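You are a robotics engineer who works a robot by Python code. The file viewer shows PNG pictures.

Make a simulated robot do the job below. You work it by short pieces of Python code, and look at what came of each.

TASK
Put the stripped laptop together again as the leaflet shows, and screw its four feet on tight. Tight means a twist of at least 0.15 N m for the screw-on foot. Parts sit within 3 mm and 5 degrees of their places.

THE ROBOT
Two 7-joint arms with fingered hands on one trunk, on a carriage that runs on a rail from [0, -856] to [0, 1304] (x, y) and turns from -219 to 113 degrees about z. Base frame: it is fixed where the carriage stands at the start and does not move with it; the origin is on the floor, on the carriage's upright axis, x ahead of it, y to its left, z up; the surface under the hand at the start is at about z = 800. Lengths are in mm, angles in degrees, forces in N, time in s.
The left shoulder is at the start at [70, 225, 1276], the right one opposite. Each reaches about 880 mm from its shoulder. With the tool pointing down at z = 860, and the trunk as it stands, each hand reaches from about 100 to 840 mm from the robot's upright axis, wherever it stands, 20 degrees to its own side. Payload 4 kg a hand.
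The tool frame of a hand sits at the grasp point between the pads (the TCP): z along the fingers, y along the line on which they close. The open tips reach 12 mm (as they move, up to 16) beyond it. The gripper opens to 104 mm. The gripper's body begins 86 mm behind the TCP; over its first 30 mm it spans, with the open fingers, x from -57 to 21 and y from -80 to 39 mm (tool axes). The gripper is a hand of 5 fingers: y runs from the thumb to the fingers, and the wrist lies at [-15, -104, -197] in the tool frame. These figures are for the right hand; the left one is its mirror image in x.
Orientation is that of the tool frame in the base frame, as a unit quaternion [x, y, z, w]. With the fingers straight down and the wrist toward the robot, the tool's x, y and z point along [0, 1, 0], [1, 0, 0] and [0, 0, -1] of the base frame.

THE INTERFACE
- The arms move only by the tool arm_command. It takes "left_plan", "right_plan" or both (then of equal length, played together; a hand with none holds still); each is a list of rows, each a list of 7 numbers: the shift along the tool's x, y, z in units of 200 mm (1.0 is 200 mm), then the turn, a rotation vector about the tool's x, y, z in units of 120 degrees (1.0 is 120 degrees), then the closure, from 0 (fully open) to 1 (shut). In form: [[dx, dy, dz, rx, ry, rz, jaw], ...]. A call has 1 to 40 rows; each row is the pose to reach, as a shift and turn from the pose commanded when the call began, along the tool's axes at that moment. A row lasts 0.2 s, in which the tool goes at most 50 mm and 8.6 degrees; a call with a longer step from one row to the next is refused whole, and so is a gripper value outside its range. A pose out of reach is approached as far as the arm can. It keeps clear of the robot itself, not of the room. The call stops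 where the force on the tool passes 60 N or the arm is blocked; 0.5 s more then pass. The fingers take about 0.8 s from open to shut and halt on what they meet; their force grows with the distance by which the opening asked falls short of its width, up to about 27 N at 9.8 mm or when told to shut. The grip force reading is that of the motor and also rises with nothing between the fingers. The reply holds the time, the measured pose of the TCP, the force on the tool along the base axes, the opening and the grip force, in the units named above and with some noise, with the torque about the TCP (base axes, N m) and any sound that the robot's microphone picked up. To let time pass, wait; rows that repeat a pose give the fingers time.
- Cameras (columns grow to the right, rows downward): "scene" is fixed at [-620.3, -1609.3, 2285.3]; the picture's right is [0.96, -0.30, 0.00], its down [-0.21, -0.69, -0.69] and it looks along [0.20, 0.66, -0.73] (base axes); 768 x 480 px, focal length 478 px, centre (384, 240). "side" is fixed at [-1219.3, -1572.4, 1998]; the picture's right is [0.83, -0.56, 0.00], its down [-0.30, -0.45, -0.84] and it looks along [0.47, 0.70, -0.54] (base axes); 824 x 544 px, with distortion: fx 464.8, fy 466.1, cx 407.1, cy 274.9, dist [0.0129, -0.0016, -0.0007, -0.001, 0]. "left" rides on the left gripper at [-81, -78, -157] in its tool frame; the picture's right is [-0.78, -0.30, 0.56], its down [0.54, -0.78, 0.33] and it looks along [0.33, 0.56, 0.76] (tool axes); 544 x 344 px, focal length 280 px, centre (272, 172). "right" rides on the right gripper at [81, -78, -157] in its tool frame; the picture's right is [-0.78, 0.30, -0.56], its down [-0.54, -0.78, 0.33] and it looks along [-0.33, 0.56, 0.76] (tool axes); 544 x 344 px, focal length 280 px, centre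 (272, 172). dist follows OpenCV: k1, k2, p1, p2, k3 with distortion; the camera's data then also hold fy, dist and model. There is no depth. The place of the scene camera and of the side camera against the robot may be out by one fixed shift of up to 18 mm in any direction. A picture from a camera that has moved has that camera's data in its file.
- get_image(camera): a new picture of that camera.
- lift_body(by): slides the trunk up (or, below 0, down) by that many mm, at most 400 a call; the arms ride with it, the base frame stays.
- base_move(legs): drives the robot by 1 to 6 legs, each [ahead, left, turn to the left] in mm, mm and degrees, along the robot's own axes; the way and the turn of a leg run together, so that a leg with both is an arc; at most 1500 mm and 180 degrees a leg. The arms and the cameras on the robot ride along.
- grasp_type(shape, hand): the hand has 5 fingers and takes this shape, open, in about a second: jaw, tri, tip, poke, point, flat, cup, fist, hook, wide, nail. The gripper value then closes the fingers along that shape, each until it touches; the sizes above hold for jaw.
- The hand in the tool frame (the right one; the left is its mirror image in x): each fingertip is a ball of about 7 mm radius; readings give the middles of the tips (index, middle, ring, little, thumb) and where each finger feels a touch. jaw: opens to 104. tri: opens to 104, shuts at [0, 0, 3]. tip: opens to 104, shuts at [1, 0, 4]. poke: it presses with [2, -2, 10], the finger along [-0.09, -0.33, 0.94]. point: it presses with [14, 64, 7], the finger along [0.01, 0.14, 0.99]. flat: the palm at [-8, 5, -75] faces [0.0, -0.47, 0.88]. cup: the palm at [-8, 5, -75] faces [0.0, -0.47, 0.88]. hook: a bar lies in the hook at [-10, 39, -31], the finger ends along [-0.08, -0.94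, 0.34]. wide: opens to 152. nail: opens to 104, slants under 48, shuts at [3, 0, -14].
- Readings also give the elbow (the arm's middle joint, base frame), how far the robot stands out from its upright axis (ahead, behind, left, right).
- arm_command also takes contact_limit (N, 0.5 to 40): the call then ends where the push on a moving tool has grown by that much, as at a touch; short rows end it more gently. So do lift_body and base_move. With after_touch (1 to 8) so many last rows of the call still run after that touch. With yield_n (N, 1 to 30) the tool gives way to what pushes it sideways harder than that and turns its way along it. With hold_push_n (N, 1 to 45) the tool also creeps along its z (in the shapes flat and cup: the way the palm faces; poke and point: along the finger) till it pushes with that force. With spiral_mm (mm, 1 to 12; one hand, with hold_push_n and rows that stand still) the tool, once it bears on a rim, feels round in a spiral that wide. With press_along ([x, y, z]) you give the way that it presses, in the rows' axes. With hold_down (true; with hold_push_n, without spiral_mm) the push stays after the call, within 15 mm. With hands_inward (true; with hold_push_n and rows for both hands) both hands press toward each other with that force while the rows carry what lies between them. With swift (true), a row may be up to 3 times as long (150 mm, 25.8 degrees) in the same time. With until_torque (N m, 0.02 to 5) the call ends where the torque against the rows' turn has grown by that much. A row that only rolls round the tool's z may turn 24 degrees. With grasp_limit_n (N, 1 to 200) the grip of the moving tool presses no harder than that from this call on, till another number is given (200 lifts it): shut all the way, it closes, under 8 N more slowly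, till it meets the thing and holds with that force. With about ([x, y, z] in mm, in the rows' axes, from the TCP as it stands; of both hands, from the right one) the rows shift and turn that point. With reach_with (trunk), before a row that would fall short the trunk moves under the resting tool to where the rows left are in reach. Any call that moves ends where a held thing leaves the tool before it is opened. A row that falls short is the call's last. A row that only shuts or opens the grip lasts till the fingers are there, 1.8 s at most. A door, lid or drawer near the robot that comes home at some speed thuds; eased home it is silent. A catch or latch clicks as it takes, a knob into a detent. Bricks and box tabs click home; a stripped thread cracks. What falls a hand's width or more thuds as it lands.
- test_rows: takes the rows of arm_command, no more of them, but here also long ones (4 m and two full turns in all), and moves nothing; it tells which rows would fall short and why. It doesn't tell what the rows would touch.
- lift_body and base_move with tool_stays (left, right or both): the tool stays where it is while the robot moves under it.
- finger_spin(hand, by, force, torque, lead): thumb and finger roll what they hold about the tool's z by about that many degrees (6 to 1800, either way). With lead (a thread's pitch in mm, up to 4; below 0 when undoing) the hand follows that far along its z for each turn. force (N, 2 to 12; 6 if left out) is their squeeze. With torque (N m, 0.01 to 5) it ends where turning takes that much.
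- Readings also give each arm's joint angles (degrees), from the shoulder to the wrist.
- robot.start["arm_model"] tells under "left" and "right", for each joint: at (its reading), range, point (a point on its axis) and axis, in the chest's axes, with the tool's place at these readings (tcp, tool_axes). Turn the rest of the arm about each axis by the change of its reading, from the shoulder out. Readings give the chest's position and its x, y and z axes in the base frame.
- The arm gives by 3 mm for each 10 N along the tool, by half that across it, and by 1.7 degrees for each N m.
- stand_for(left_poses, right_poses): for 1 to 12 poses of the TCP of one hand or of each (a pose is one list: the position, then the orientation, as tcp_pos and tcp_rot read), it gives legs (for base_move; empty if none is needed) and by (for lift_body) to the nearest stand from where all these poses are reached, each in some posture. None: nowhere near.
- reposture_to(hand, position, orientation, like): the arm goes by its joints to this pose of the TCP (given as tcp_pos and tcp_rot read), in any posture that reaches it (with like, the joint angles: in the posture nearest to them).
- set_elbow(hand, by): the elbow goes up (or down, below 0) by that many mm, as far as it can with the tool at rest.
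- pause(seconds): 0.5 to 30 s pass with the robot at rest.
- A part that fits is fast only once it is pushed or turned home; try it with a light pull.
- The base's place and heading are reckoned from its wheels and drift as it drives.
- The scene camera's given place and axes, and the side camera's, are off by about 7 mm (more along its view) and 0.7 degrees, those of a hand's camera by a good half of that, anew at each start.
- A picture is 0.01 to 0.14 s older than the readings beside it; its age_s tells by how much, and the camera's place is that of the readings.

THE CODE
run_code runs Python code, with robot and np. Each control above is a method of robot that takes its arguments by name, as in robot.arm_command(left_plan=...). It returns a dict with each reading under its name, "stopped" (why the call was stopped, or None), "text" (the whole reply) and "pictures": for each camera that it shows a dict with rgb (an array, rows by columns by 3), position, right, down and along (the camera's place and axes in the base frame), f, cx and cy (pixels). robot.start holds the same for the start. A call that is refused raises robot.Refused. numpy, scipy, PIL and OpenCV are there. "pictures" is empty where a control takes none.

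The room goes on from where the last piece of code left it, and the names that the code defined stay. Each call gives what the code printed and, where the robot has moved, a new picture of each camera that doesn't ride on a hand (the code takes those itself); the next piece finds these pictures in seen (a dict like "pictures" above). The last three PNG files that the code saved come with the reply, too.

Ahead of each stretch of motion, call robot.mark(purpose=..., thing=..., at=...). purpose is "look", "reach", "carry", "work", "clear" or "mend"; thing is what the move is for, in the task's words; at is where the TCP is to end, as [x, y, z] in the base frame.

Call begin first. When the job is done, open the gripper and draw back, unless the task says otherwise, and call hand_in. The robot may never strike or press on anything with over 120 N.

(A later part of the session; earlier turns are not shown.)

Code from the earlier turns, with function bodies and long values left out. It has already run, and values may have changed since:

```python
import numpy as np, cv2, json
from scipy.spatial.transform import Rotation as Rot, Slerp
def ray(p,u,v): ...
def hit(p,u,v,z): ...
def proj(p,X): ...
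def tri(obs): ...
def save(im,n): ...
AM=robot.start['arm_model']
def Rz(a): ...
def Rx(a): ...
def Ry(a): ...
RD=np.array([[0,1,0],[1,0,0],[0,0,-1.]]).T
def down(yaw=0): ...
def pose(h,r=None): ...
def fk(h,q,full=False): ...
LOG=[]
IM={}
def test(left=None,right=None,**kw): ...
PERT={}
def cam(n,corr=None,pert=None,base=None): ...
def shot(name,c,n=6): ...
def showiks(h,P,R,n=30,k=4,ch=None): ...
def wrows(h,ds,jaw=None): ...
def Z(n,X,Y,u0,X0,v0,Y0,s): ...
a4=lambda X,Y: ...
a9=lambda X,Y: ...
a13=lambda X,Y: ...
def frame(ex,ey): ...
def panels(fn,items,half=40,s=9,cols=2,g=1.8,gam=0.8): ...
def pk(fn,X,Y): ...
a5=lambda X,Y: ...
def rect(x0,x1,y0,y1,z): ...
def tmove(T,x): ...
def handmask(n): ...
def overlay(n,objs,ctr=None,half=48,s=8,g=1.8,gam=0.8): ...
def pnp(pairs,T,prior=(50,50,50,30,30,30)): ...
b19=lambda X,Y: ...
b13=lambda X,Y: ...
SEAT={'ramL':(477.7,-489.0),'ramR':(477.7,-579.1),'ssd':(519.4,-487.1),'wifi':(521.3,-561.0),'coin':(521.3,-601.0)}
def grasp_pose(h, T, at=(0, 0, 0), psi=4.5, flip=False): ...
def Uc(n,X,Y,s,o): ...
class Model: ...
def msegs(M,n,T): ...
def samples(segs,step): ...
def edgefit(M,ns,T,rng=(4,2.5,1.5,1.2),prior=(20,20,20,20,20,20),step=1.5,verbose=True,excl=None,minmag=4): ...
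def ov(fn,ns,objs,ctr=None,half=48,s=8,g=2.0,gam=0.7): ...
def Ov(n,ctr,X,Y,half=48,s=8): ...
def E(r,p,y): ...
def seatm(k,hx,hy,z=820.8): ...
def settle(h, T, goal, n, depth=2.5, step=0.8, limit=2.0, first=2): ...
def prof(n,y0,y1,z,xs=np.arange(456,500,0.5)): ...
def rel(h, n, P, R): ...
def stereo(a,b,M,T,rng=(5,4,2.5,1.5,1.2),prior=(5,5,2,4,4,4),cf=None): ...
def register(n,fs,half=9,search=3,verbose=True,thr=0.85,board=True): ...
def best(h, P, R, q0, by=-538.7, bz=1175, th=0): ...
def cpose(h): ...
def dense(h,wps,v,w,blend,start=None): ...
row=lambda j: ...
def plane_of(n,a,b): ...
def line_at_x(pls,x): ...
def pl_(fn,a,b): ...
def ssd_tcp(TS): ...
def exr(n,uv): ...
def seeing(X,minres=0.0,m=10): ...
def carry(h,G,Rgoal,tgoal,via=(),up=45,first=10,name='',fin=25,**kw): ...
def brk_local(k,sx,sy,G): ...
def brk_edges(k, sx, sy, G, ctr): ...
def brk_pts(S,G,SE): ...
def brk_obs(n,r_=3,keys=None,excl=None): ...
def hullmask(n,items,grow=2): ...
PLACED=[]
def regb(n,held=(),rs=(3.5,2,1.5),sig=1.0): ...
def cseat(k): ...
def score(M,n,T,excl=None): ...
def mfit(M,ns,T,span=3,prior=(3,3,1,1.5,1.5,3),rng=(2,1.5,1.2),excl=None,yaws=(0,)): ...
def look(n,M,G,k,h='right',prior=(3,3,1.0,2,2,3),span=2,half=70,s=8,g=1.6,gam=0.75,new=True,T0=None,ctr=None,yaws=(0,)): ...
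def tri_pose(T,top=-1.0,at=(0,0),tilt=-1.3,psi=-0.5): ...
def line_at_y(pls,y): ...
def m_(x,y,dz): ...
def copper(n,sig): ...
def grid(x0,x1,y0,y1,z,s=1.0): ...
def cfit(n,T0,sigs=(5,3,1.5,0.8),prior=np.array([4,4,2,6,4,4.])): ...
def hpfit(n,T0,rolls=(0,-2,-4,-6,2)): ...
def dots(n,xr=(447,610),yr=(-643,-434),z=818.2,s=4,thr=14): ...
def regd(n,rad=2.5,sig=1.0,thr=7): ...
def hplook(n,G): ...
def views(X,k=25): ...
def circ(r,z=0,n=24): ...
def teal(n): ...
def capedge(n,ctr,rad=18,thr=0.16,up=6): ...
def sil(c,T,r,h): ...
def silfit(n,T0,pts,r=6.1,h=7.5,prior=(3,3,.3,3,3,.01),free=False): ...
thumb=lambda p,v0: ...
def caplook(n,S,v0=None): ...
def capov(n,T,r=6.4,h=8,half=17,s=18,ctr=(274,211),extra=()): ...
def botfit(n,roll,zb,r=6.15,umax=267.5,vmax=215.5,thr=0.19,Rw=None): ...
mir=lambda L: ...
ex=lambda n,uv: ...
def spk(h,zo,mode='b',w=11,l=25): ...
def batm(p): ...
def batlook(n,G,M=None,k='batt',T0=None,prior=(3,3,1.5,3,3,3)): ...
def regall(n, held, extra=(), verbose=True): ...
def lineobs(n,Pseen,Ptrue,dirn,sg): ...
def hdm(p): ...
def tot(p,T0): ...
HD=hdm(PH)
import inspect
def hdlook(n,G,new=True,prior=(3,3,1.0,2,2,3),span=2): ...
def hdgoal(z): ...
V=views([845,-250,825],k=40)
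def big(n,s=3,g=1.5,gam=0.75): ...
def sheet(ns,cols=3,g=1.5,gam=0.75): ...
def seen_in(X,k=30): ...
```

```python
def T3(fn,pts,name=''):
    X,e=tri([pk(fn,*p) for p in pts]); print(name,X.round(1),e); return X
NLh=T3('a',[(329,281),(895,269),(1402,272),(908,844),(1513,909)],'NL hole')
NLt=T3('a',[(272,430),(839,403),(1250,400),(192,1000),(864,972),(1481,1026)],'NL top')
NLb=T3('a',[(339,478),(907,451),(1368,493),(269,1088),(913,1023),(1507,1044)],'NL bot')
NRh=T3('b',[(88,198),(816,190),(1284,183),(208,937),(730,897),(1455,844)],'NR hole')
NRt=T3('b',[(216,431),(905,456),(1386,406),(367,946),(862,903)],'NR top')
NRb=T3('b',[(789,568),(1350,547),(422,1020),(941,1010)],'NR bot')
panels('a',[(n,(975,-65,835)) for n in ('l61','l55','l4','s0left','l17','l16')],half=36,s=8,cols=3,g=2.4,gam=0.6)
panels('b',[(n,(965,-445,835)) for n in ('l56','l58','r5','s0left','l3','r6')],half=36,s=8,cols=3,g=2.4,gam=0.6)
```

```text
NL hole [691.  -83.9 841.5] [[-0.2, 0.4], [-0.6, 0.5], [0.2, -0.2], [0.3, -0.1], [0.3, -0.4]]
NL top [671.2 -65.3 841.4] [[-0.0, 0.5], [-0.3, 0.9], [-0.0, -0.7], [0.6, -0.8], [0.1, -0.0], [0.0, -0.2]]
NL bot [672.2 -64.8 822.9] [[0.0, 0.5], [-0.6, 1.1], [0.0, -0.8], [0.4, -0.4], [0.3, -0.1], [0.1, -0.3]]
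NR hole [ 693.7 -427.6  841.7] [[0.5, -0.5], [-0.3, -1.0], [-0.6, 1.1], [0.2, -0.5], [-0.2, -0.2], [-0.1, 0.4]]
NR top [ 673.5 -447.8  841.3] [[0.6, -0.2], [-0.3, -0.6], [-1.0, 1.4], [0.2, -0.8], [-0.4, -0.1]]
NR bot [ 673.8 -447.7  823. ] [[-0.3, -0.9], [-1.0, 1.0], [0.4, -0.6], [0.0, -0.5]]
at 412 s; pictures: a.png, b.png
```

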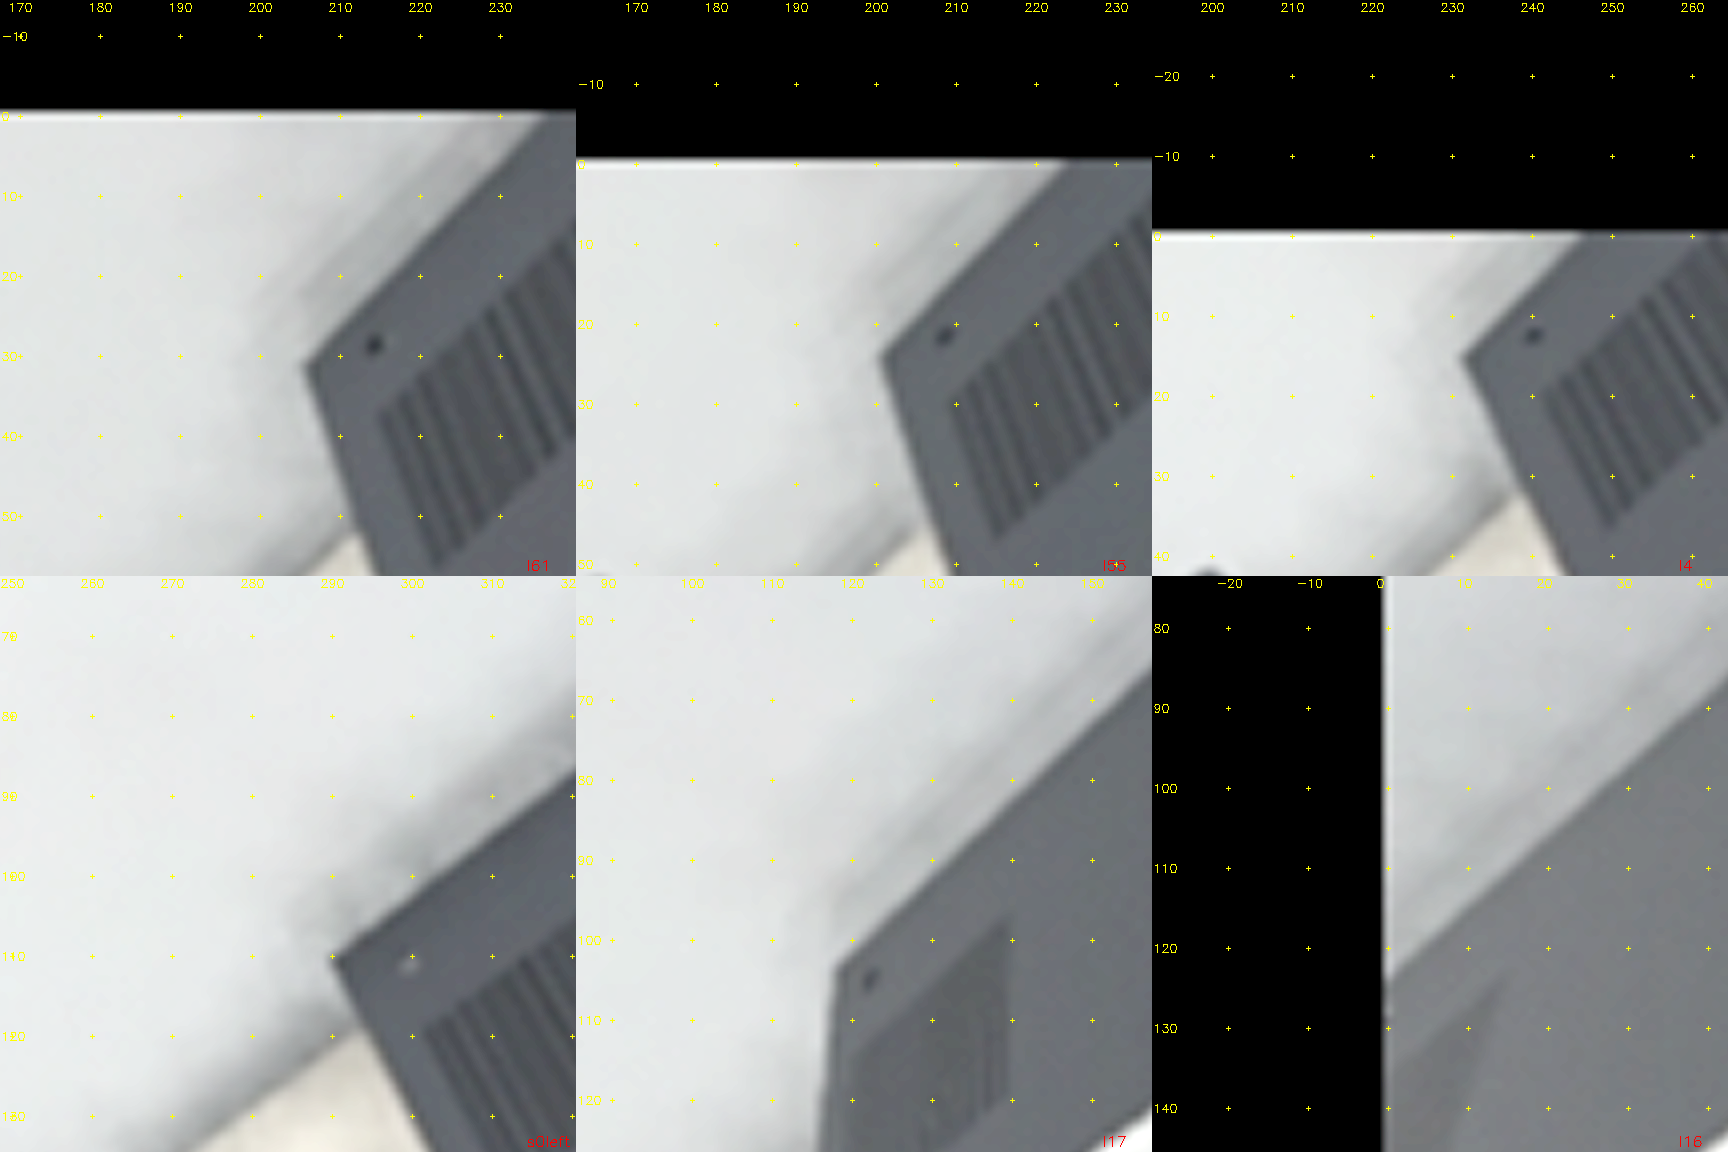

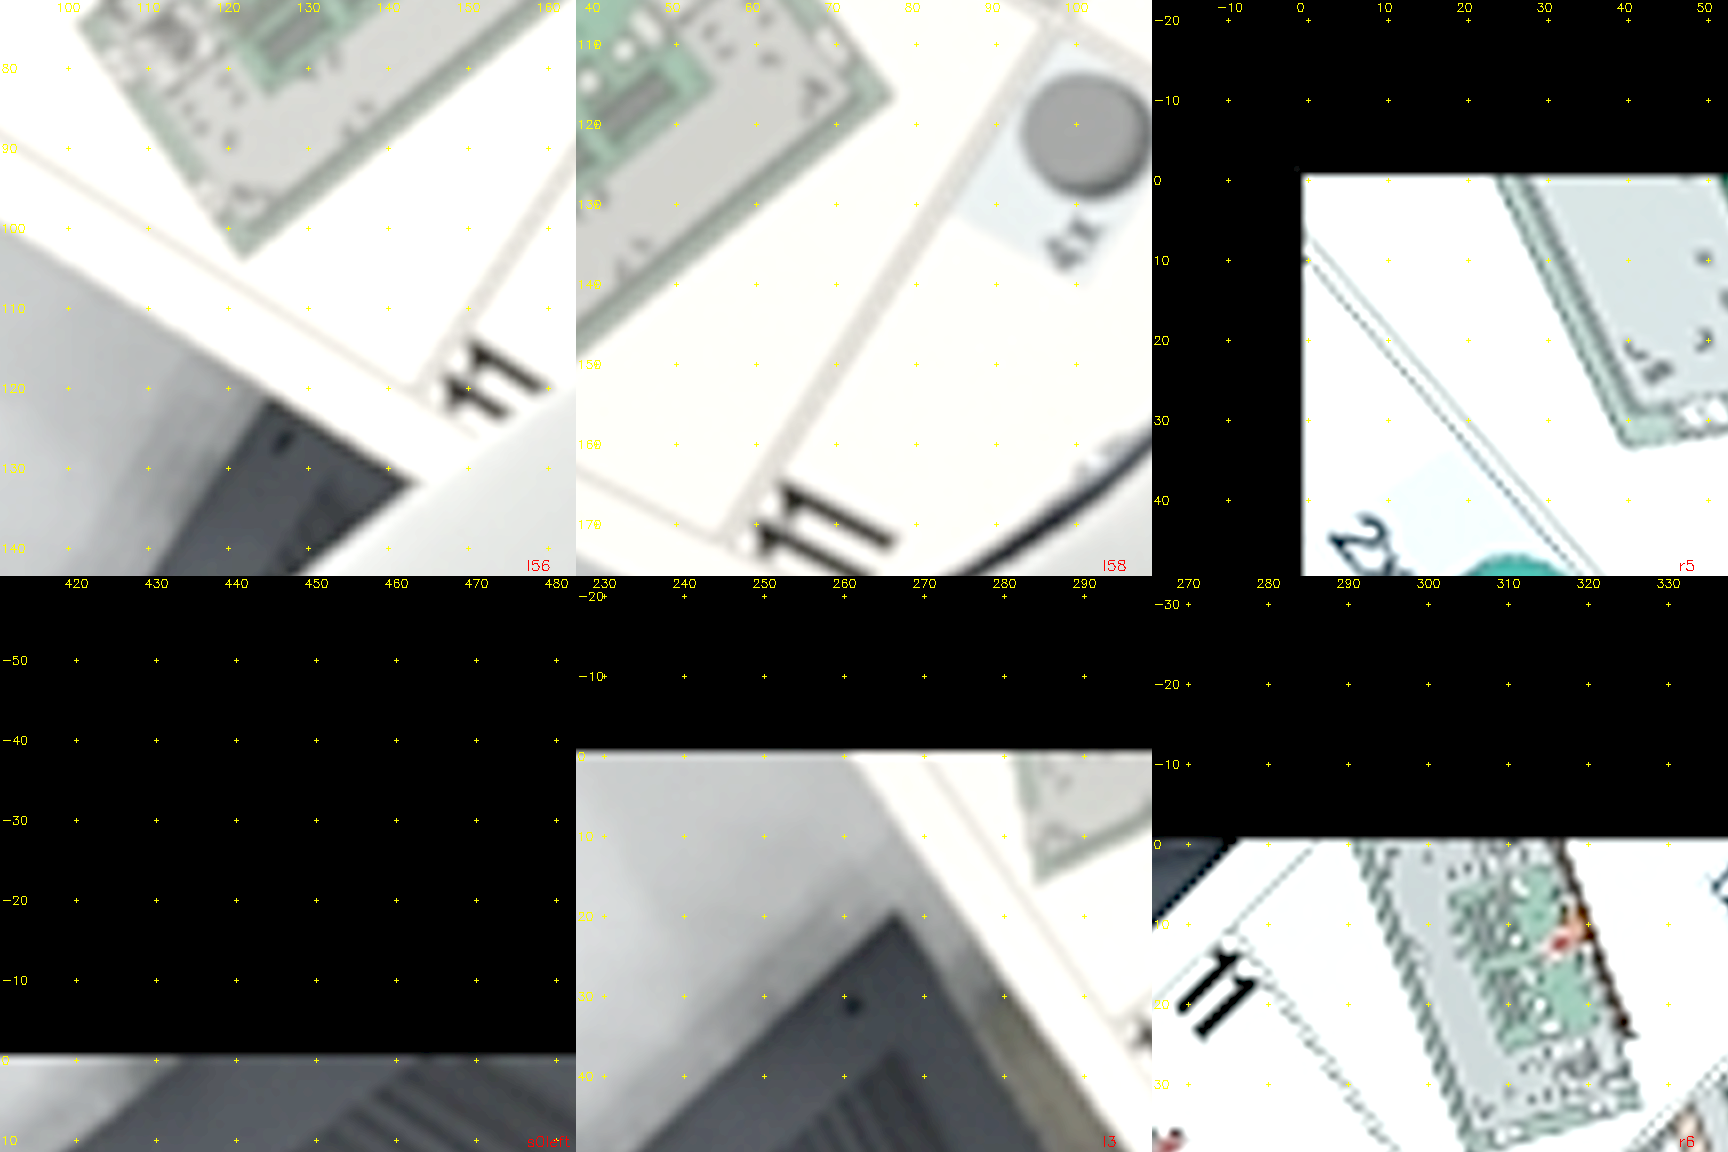

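```python
FLt=T3('a',[(304,368),(880,355),(1461,358),(333,960),(834,969)],'FL top')
FLh=T3('a',[(374,345),(945,336),(1534,336),(410,964),(870,980)],'FL hole')
print('FR hole',hit(*pk('b',283,441),841.5),hit(*pk('b',853,1005),841.5),'FR top',hit(*pk('b',897,911),841.5))
panels('a',[(n,(735,-462,805)) for n in ('r79','r88','r76','l17','l34','l16')],half=36,s=8,cols=3,g=1.3,gam=0.8)
panels('b',[(n,(830,20,840)) for n in ('l61','l55','l4','s0left','l18','r133')],half=58,s=5,cols=3,g=2.4,gam=0.6)
```

```text
FL top [929.3 -64.7 841. ] [[-0.0, -0.1], [-0.5, 0.7], [0.6, -0.4], [-0.0, -0.4], [0.0, 0.3]]
FL hole [909.6 -83.6 842.1] [[0.1, 0.3], [-0.4, 0.6], [0.4, -0.4], [0.0, -0.5], [-0.1, 0.2]]
FR hole [ 912.67 -427.03  841.5 ] [ 913.34 -425.77  841.5 ] FR top [ 930.22 -445.34  841.5 ]
at 412 s; pictures: a.png, b.png
```

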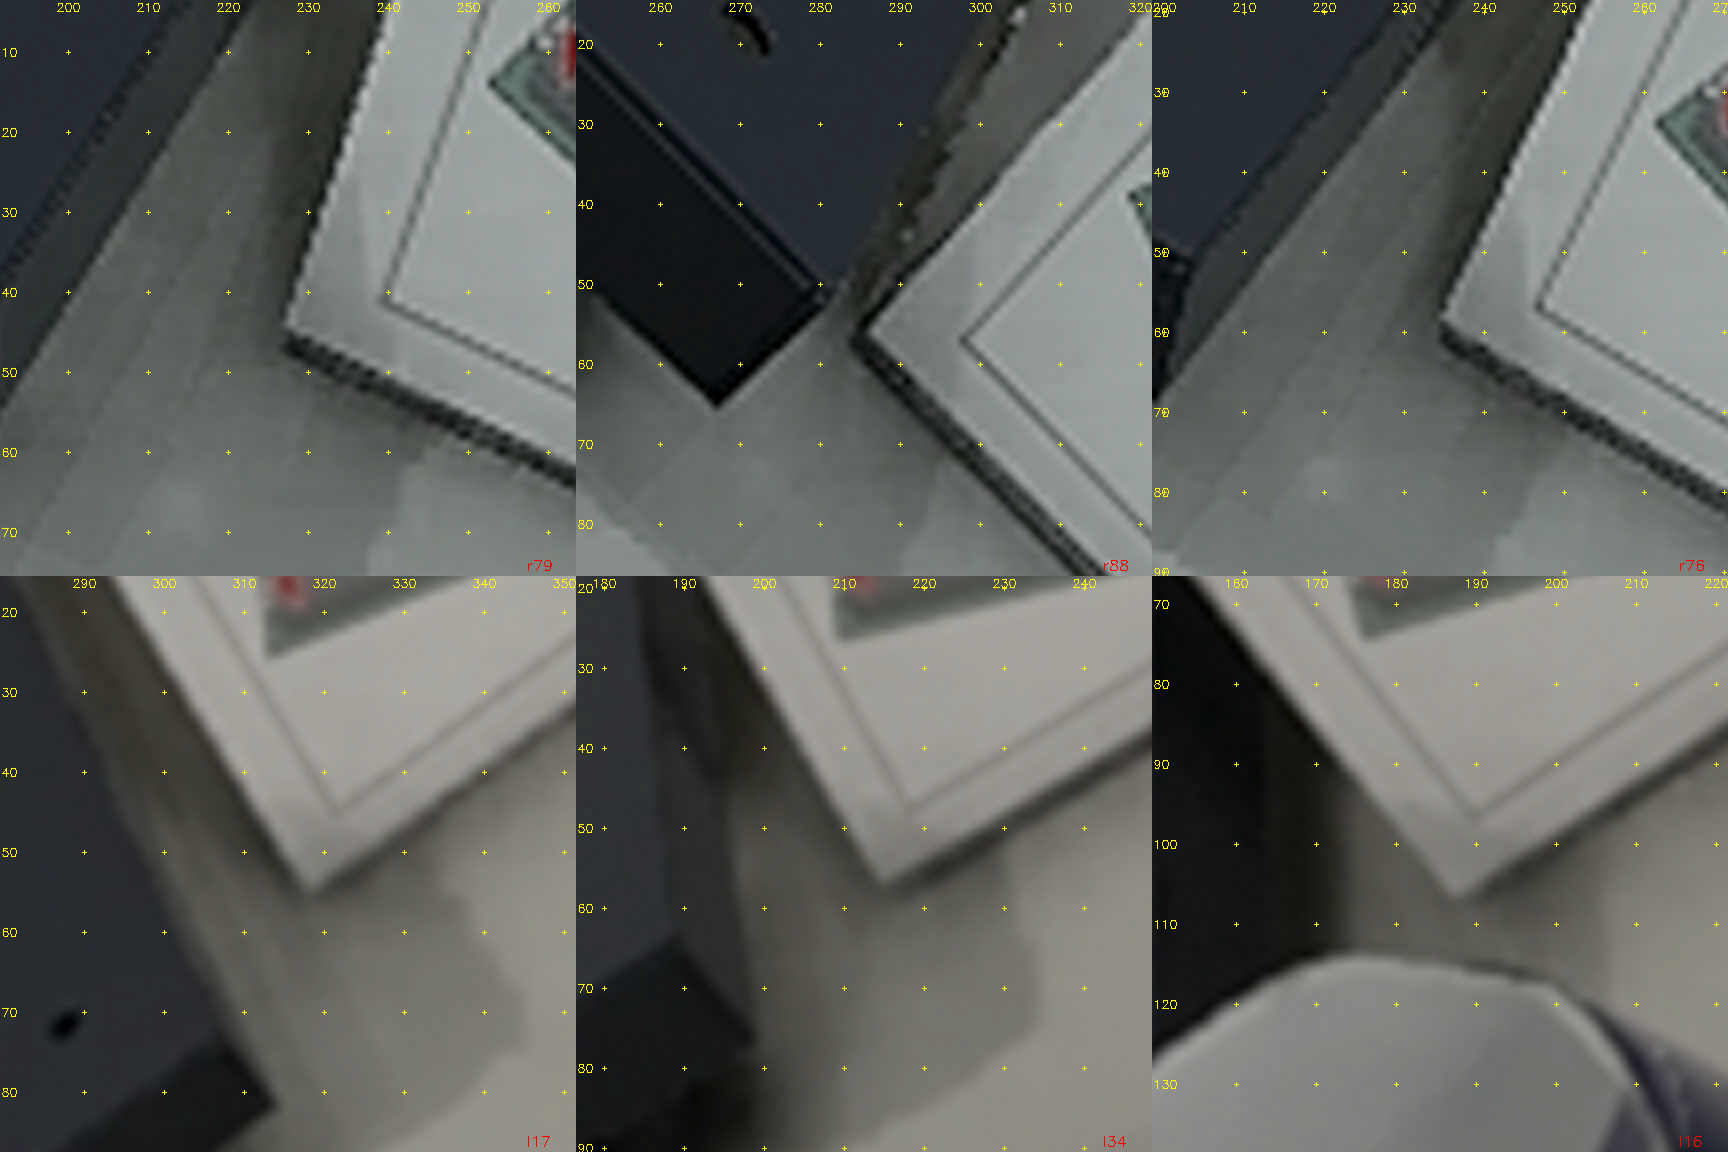

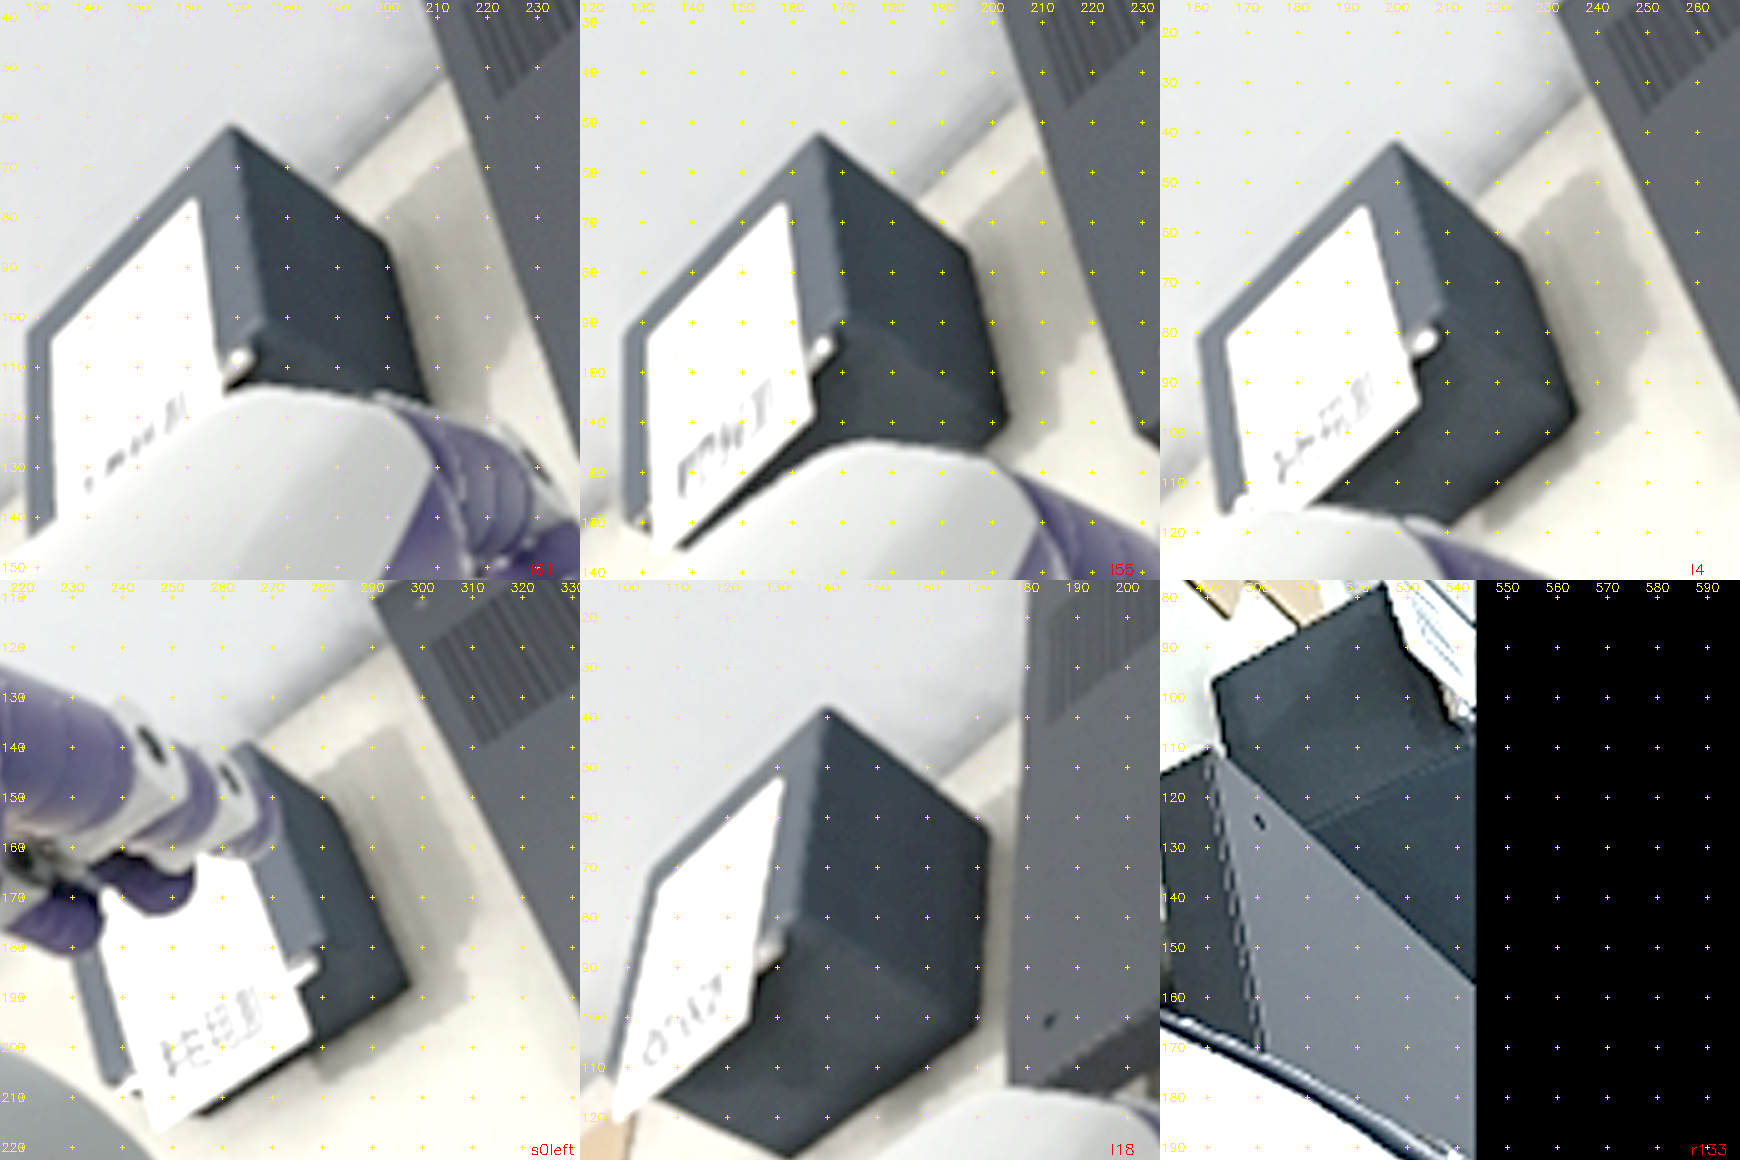

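```python
LC=T3('a',[(286,328),(865,330),(1443,318),(311,893),(885,882),(1458,898)],'leaflet corner')
print('left edge',tri([pk('a',286,328)]*1+[pk('a',865,330)])[0])
# left edge direction: intersect planes from two views
def eplane(fn,p,q):
    c,u,v=pk(fn,*p); c2,u2,v2=pk(fn,*q); return np.cross(ray(c,u,v),ray(c,u2,v2))
Ns=np.array([eplane('a',(286,328),(389,20)),eplane('a',(865,330),(1115,25)),eplane('a',(1443,318),(1592,5)),eplane('a',(311,893),(108,580)),eplane('a',(885,882),(708,580)),eplane('a',(1458,898),(1185,580))]); Ns/=np.linalg.norm(Ns,axis=1)[:,None]
d=np.linalg.svd(Ns)[2][-1]; d*=np.sign(d[2]); print('edge dir',d,np.linalg.svd(Ns)[1])
T3('b',[(231,124),(819,131),(1395,141),(828,705),(250,741)],'box far top')
T3('b',[(265,325),(847,322),(1445,305),(323,940),(805,918)],'box near top')
T3('b',[(1010,420),(1579,411),(411,986),(980,1022)],'box near bottom')
T3('b',[(815,413),(1420,402),(313,1033),(750,1018)],'label corner')
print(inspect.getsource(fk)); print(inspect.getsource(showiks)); 
for h in ('left','right'): print(h,AM[h]['range'],np.round(AM[h]['point']).tolist(),np.round(AM[h]['axis'],2).tolist(),AM[h]['at'],AM[h]['tcp'])
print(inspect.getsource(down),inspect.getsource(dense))
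```

```text
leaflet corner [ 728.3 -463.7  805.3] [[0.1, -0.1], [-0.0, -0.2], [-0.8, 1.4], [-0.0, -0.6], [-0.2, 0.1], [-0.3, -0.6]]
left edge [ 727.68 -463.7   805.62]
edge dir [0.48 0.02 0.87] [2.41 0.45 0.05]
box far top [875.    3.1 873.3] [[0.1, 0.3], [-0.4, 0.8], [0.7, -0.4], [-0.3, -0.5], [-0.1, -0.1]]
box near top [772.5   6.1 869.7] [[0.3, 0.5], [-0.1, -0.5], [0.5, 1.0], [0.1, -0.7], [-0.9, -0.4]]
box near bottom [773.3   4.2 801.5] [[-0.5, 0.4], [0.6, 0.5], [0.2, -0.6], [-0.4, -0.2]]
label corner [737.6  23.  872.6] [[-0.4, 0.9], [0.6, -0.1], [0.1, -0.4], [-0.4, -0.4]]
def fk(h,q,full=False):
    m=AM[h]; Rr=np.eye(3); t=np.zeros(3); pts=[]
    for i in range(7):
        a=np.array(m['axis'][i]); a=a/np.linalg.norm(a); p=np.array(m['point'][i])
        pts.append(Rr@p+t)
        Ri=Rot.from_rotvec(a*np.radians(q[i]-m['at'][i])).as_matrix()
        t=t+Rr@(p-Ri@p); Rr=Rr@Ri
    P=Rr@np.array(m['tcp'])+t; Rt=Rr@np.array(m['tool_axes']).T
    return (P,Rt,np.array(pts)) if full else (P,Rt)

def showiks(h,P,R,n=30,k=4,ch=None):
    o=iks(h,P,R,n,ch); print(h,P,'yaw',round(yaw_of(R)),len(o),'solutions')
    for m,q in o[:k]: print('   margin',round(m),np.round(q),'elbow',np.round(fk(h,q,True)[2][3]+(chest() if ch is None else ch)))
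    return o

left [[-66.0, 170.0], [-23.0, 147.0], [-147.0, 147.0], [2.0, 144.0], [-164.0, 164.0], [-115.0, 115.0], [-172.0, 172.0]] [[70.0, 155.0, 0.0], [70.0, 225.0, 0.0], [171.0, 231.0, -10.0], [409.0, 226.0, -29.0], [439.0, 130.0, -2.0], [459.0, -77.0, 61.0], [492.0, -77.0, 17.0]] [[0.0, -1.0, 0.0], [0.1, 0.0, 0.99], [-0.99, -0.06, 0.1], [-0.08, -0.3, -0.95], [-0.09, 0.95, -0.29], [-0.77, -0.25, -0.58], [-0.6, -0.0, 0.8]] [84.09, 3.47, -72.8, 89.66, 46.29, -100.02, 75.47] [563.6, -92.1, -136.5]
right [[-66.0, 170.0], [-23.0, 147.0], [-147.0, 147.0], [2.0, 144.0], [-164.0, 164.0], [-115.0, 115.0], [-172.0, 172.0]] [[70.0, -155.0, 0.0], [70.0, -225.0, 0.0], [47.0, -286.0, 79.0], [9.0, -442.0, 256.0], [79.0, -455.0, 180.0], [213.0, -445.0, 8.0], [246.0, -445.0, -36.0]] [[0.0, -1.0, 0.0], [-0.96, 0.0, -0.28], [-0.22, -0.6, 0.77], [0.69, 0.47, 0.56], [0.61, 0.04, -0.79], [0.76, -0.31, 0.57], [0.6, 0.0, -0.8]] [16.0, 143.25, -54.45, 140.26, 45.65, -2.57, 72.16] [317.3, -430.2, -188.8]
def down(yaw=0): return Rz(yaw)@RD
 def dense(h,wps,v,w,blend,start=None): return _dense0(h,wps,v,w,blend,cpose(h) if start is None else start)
at 412 s; pictures: none, as the robot has not moved
```

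```python
def Rh(yaw,tilt,roll):
    # tilt: fingers forward (wrist back); roll>0: upper hand leans toward +y
    return Rx(-roll)@Ry(-tilt)@Rz(yaw)@RD
CC=np.array([801.5,-255.6,841.4]); CD=np.array([489.0,-538.6,832.3])
RL=Rh(3,0,8); RR=Rh(-20,22,-8)
print(RL[:,2],RR[:,2], 'n.diff',(RR@np.array([6,15,1.]))[1],(RL@np.array([-6,119,1.])))
PL=np.array([739,-54,835.]); PR=np.array([722,-459,835.])
for by in (-538.7,-450,-380):
  for bz in (1176,1230,1276):
    for th in (0,):
        print(by,bz,th)
        for nm,d in (('pick',np.zeros(3)),('up',np.array([-150,0,45.])),('put',CD-CC)):
            print('   ',nm,best('left',PL+d,RL,np.array([95,60,-100,80,60,-45,20.]),by,bz,th),best('right',PR+d,RR,np.array([50,60,-80,100,40,-30,30.]),by,bz,th))
```

```text
[ 0.   -0.14 -0.99] [ 0.37  0.13 -0.92] n.diff -0.20990281557066878 [119.15   0.09  -1.02]
-538.7 1176 0
    pick (22, 0.0, [71, 38, -72, 24, 97, -46, -19]) (19, 0.0, [67, -4, -87, 55, 11, -67, 105])
    up (50, 0.0, [81, 75, -97, 83, 88, -38, 15]) (20, 0.0, [41, 0, -64, 95, -17, -95, 86])
    put (10, 0.0, [64, 66, -96, 134, 23, -64, 91]) (5, 0.0, [5, 54, -51, 139, -20, -80, 96])
-538.7 1230 0
    pick (5, 5.1, [69, 30, -75, 7, 111, -42, -34]) (16, 0.0, [62, -7, -88, 46, 6, -61, 108])
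    up (50, 0.0, [75, 72, -97, 80, 89, -30, 14]) (25, 0.0, [43, 3, -72, 90, -14, -90, 96])
    put (16, 0.0, [55, 63, -95, 128, 15, -60, 93]) (13, 0.0, [6, 54, -59, 131, -26, -75, 104])
-538.7 1276 0
    pick (5, 16.9, [65, 29, -72, 7, 112, -36, -36]) (11, 0.0, [58, -12, -89, 34, 2, -53, 111])
    up (50, 0.0, [69, 69, -97, 75, 90, -25, 12]) (26, 0.0, [44, 3, -79, 84, -13, -86, 104])
    put (23, 0.0, [48, 60, -94, 121, 9, -57, 95]) (21, 0.0, [6, 52, -63, 123, -31, -71, 109])
-450 1176 0
    pick (46, 0.0, [74, 43, -87, 48, 88, -39, 10]) (33, 0.0, [60, 10, -76, 70, 4, -68, 97])
    up (49, 0.0, [82, 72, -98, 95, 70, -40, 39]) (25, 0.0, [30, 7, -50, 107, -20, -90, 73])
    put (12, 0.0, [65, 48, -97, 132, 22, -78, 99]) (6, 0.0, [27, 79, -76, 138, -17, -67, 119])
-450 1230 0
    pick (38, 0.0, [68, 38, -83, 40, 90, -35, 3]) (31, 0.0, [56, 8, -79, 63, 0, -62, 101])
    up (49, 0.0, [76, 69, -98, 92, 66, -34, 42]) (29, 0.0, [32, 12, -59, 102, -18, -86, 85])
    put (18, 0.0, [54, 47, -95, 126, 14, -74, 98]) (14, 0.0, [18, 73, -73, 130, -25, -65, 122])
-450 1276 0
    pick (26, 0.0, [63, 32, -76, 28, 93, -34, -8]) (28, 0.0, [54, 5, -81, 54, -2, -57, 106])
    up (49, 0.0, [70, 66, -98, 87, 62, -29, 44]) (34, 0.0, [33, 15, -65, 97, -18, -81, 93])
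    put (24, 0.0, [47, 45, -93, 120, 8, -70, 97]) (22, 0.0, [11, 68, -69, 122, -30, -61, 124])
-380 1176 0
    pick (55, 0.0, [76, 41, -92, 57, 78, -39, 28]) (42, 0.0, [55, 19, -69, 77, 3, -66, 91])
    up (42, 0.0, [81, 67, -97, 102, 60, -45, 54]) (26, 0.0, [31, 21, -50, 114, -11, -89, 77])
    put (17, 0.0, [72, 33, -104, 127, 25, -83, 109]) (11, 0.0, [39, 90, -89, 133, -21, -53, 128])
-380 1230 0
    pick (48, 0.0, [71, 37, -91, 50, 79, -34, 24]) (40, 0.0, [51, 17, -70, 70, -2, -60, 94])
    up (46, 0.0, [74, 64, -96, 98, 53, -40, 57]) (33, 0.0, [31, 24, -57, 109, -13, -82, 85])
    put (23, 0.0, [58, 34, -99, 121, 16, -81, 103]) (18, 0.0, [25, 83, -81, 126, -28, -53, 133])
-380 1276 0
    pick (40, 0.0, [66, 33, -88, 42, 82, -30, 17]) (37, 0.0, [49, 14, -72, 63, -6, -54, 99])
    up (50, 0.0, [68, 62, -95, 94, 48, -36, 60]) (38, 0.0, [31, 25, -62, 103, -15, -77, 92])
    put (29, 0.0, [49, 33, -95, 115, 9, -77, 100]) (26, 0.0, [12, 77, -71, 118, -33, -52, 134])
at 412 s; pictures: none, as the robot has not moved
```

```python
print([ (l['clock'],[x for x in l['text'].split('\n') if 'heard' in x]) for l in LOG if 'heard' in l.get('text','')])
POST0={'FL':(598.6,-367.6),'FR':(599,-710),'NL':(379,-367),'NR':(379,-710)}
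PV={}
for k,p in POST0.items():
    PV[k]=[v[1] for v in seen_in([p[0],p[1],836],60) if v[1] in PERT][:12]; print(k,PV[k],[v[0] for v in seen_in([p[0],p[1],836],60) if v[1] in PERT][:12])
panels('a',[(n,(*POST0[k],832)) for k in ('FL','FR') for n in PV[k][:6]],half=20,s=10,cols=4,g=1.8,gam=0.7)
panels('b',[(n,(*POST0[k],832)) for k in ('NL','NR') for n in PV[k][:6]],half=20,s=10,cols=4,g=1.8,gam=0.7)
```

```text
[(104.0, ['heard: snap']), (111.7, ['heard: snap']), (124.6, ['heard: snap']), (147.8, ['heard: snap']), (168.3, ['heard: snap']), (278.1, ['heard: snap']), (304.4, ['heard: snap']), (308.3, ['heard: pop']), (316.2, ['heard: snap'])]
FL ['l41', 'r88', 'r49', 'r76', 'l54', 'r106', 'l56', 'l18', 'l17', 'l50', 'l3', 'r11'] [154, 179, 197, 226, 236, 242, 282, 291, 306, 310, 376, 490]
FR ['l14', 'l58', 'r32', 'r113', 'l23', 'r3', 'l2', 'r6', 'l41', 'l1', 'r1'] [214, 220, 255, 258, 261, 376, 380, 385, 444, 475, 571]
NL ['l50', 'r137'] [167, 205]
NR ['r121', 'r33'] [242, 253]
at 412 s; pictures: a.png, b.png
```

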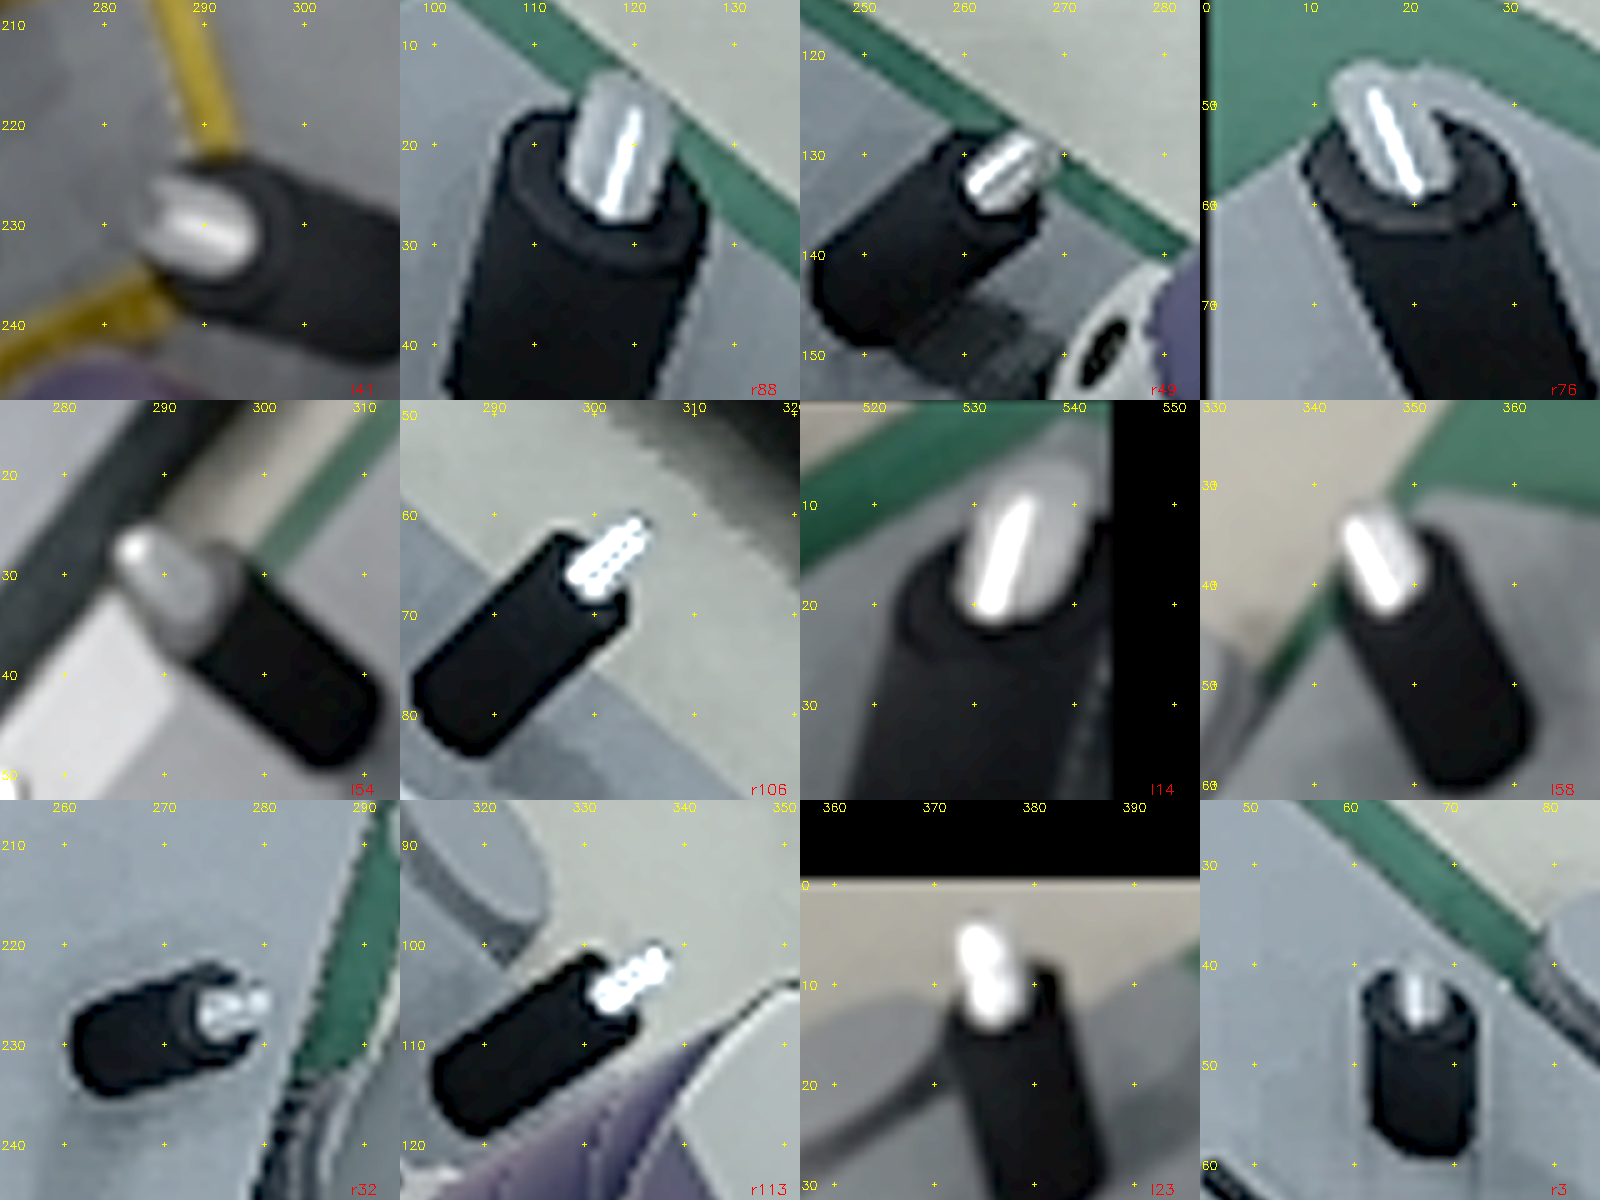

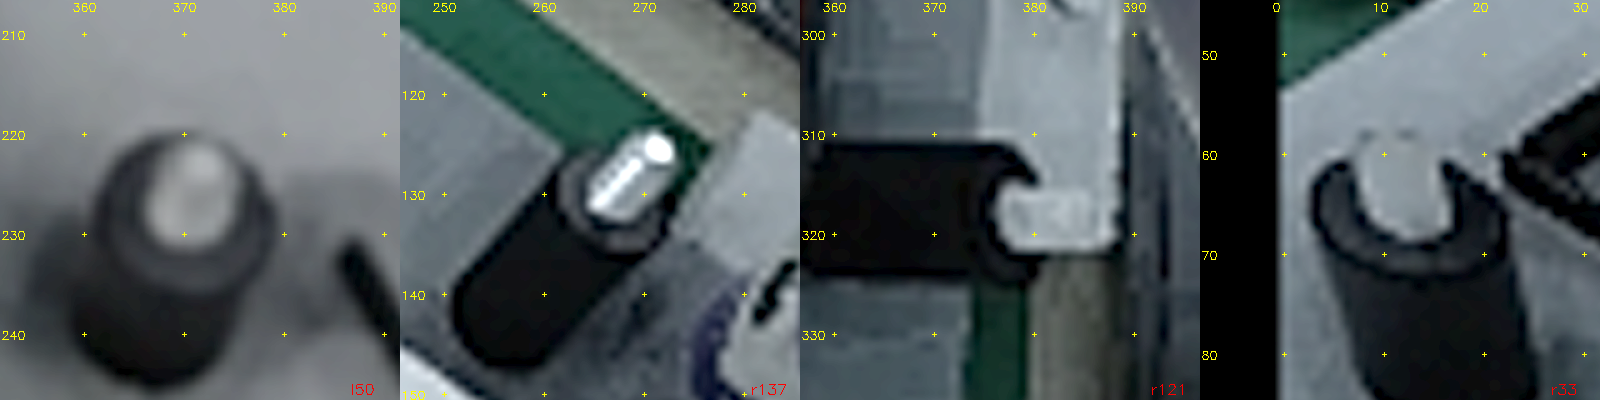

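```python
sFL=T3('a',[(205,222),(606,187),(1002,176),(1408,163),(198,598),(590,575)],'FL shoulder')
tFL=T3('a',[(625,92),(1028,150),(1366,78),(133,545),(635,532)],'FL tip')
sFR=T3('a',[(1006,580),(1397,571),(220,1015),(610,992),(1003,1003),(1421,1010)],'FR shoulder')
tFR=T3('a',[(1045,475),(1362,520),(257,1001),(655,960),(978,932),(1414,973)],'FR tip')
sNL=T3('b',[(186,211),(614,200)],'NL shoulder'); tNL=T3('b',[(202,160),(659,149)],'NL tip')
sNR=T3('b',[(1010,214),(1409,213)],'NR shoulder'); tNR=T3('b',[(1110,221),(1390,142)],'NR tip')
print(SEAT)
```

```text
FL shoulder [ 599.8 -366.6  832.5] [[0.2, 0.8], [-0.1, -1.8], [-0.1, 1.1], [-1.2, 1.5], [0.4, -1.2], [0.9, 0.5]]
FL tip [ 599.5 -366.   838.4] [[-1.1, -1.1], [1.1, -0.3], [-2.0, 1.7], [1.2, -0.5], [0.6, -0.2]]
FR shoulder [ 599.9 -710.5  832.3] [[0.1, 0.0], [-0.4, 1.8], [-0.5, 0.1], [0.2, 0.4], [0.0, -1.4], [0.1, -0.3]]
FR tip [ 599.7 -710.3  838.3] [[-1.4, 2.0], [0.1, 1.1], [-0.5, 0.0], [0.7, 0.1], [0.6, -1.1], [0.4, -0.7]]
NL shoulder [ 379.3 -366.2  831.8] [[-0.1, -0.1], [-0.1, -0.0]]
NL tip [ 379.4 -366.3  838.8] [[0.1, 0.2], [0.1, 0.1]]
NR shoulder [ 379.2 -710.6  831.9] [[-0.3, -0.7], [-1.0, -0.3]]
NR tip [ 379.4 -711.1  839.8] [[-0.4, -1.0], [-1.4, -0.5]]
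{'ramL': (477.7, -489.0), 'ramR': (477.7, -579.1), 'ssd': (519.4, -487.1), 'wifi': (521.3, -561.0), 'coin': (521.3, -601.0), 'fanL': (np.float64(544.6253270650279), np.float64(-392.0884369015982)), 'fanR': (np.float64(544.8816912219896), np.float64(-684.4303136822269)), 'spkL': (np.float64(477.56515784601874), np.float64(-388.15337960647986)), 'spkR': (np.float64(477.72378560607086), np.float64(-688.4746309949825)), 'drive': (np.float64(404.4055146420939), np.float64(-430.2281516377141)), 'batt': (np.float64(404.51781070792424), np.float64(-598.5005588261504)), 'hp': array([ 561.48, -538.65])}
at 412 s; pictures: none, as the robot has not moved
```

```python
POST={'FL':np.array([599.7,-366.35]),'FR':np.array([599.8,-710.45]),'NL':np.array([379.35,-366.35]),'NR':np.array([379.4,-710.55])}
CD=np.array([489.55,-538.43,834.0])
RL=Rh(3.3,0,8); RR=Rh(-19,22,-8)
lb=np.array([[0,-60,2],[-7,58.5,3.]]); rb=np.array([[0,-8,3],[6,7,4.]])
PL=np.array([740,-64.7+7,833.5])-RL@lb.mean(0); PR=np.array([722,-447.5-7,832.7])-RR@rb.mean(0)
print(PL,PR,[(PL+RL@b).round(1) for b in lb],[(PR+RR@b).round(1) for b in list(rb)+[np.array([-11,7,4.]),np.array([-27,8,0.]),np.array([-42,10,-12.])]])
P0,R0=cpose('right'); Pl0,Rl0=pose('left')
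sl=Slerp([0,1],Rot.from_matrix([R0,RR]))
HR=PR+[-12,-5,30]; HL=PL+[0,5,32]
WR=[(P0+[0,0,12],R0,0.9,20),(P0+[10,0,55],sl(0.1).as_matrix(),0.9),(np.array([540,-450,905.]),sl(0.6).as_matrix(),1.0),(HR+[-30,0,20],RR,1.0),(HR,RR,1.0,25)]
WL=[(HL+[-60,-8,35],RL,0.0),(HL,RL,0.0,25)]
t=test(left=WL,right=WR)
```

```text
[740.55 -53.85 835.48] [ 720.22 -457.9   835.31] [array([680.6, -57.5, 834. ]), array([799.4, -57.9, 833. ])] [array([ 714.3, -454.5,  830.1]), array([ 729.7, -454.5,  835.3]), array([ 724.5, -470.1,  831. ]), array([ 719.1, -485.7,  830.9]), array([ 711.8, -501.8,  838.8])]
20 rows: every row is in reach
left fingertips at the last pose, as now bent (base frame): [[767.0, -46.0, 880.0], [736.0, -34.0, 913.0], [732.0, -16.0, 918.0], [730.0, -4.0, 923.0], [712.0, -49.0, 882.0]]
right fingertips at the last pose, as now bent (base frame): [[723.0, -464.0, 866.0], [719.0, -480.0, 862.0], [715.0, -497.0, 861.0], [708.0, -513.0, 869.0], [700.0, -461.0, 859.0]]
at 412 s; pictures: scene, side
```

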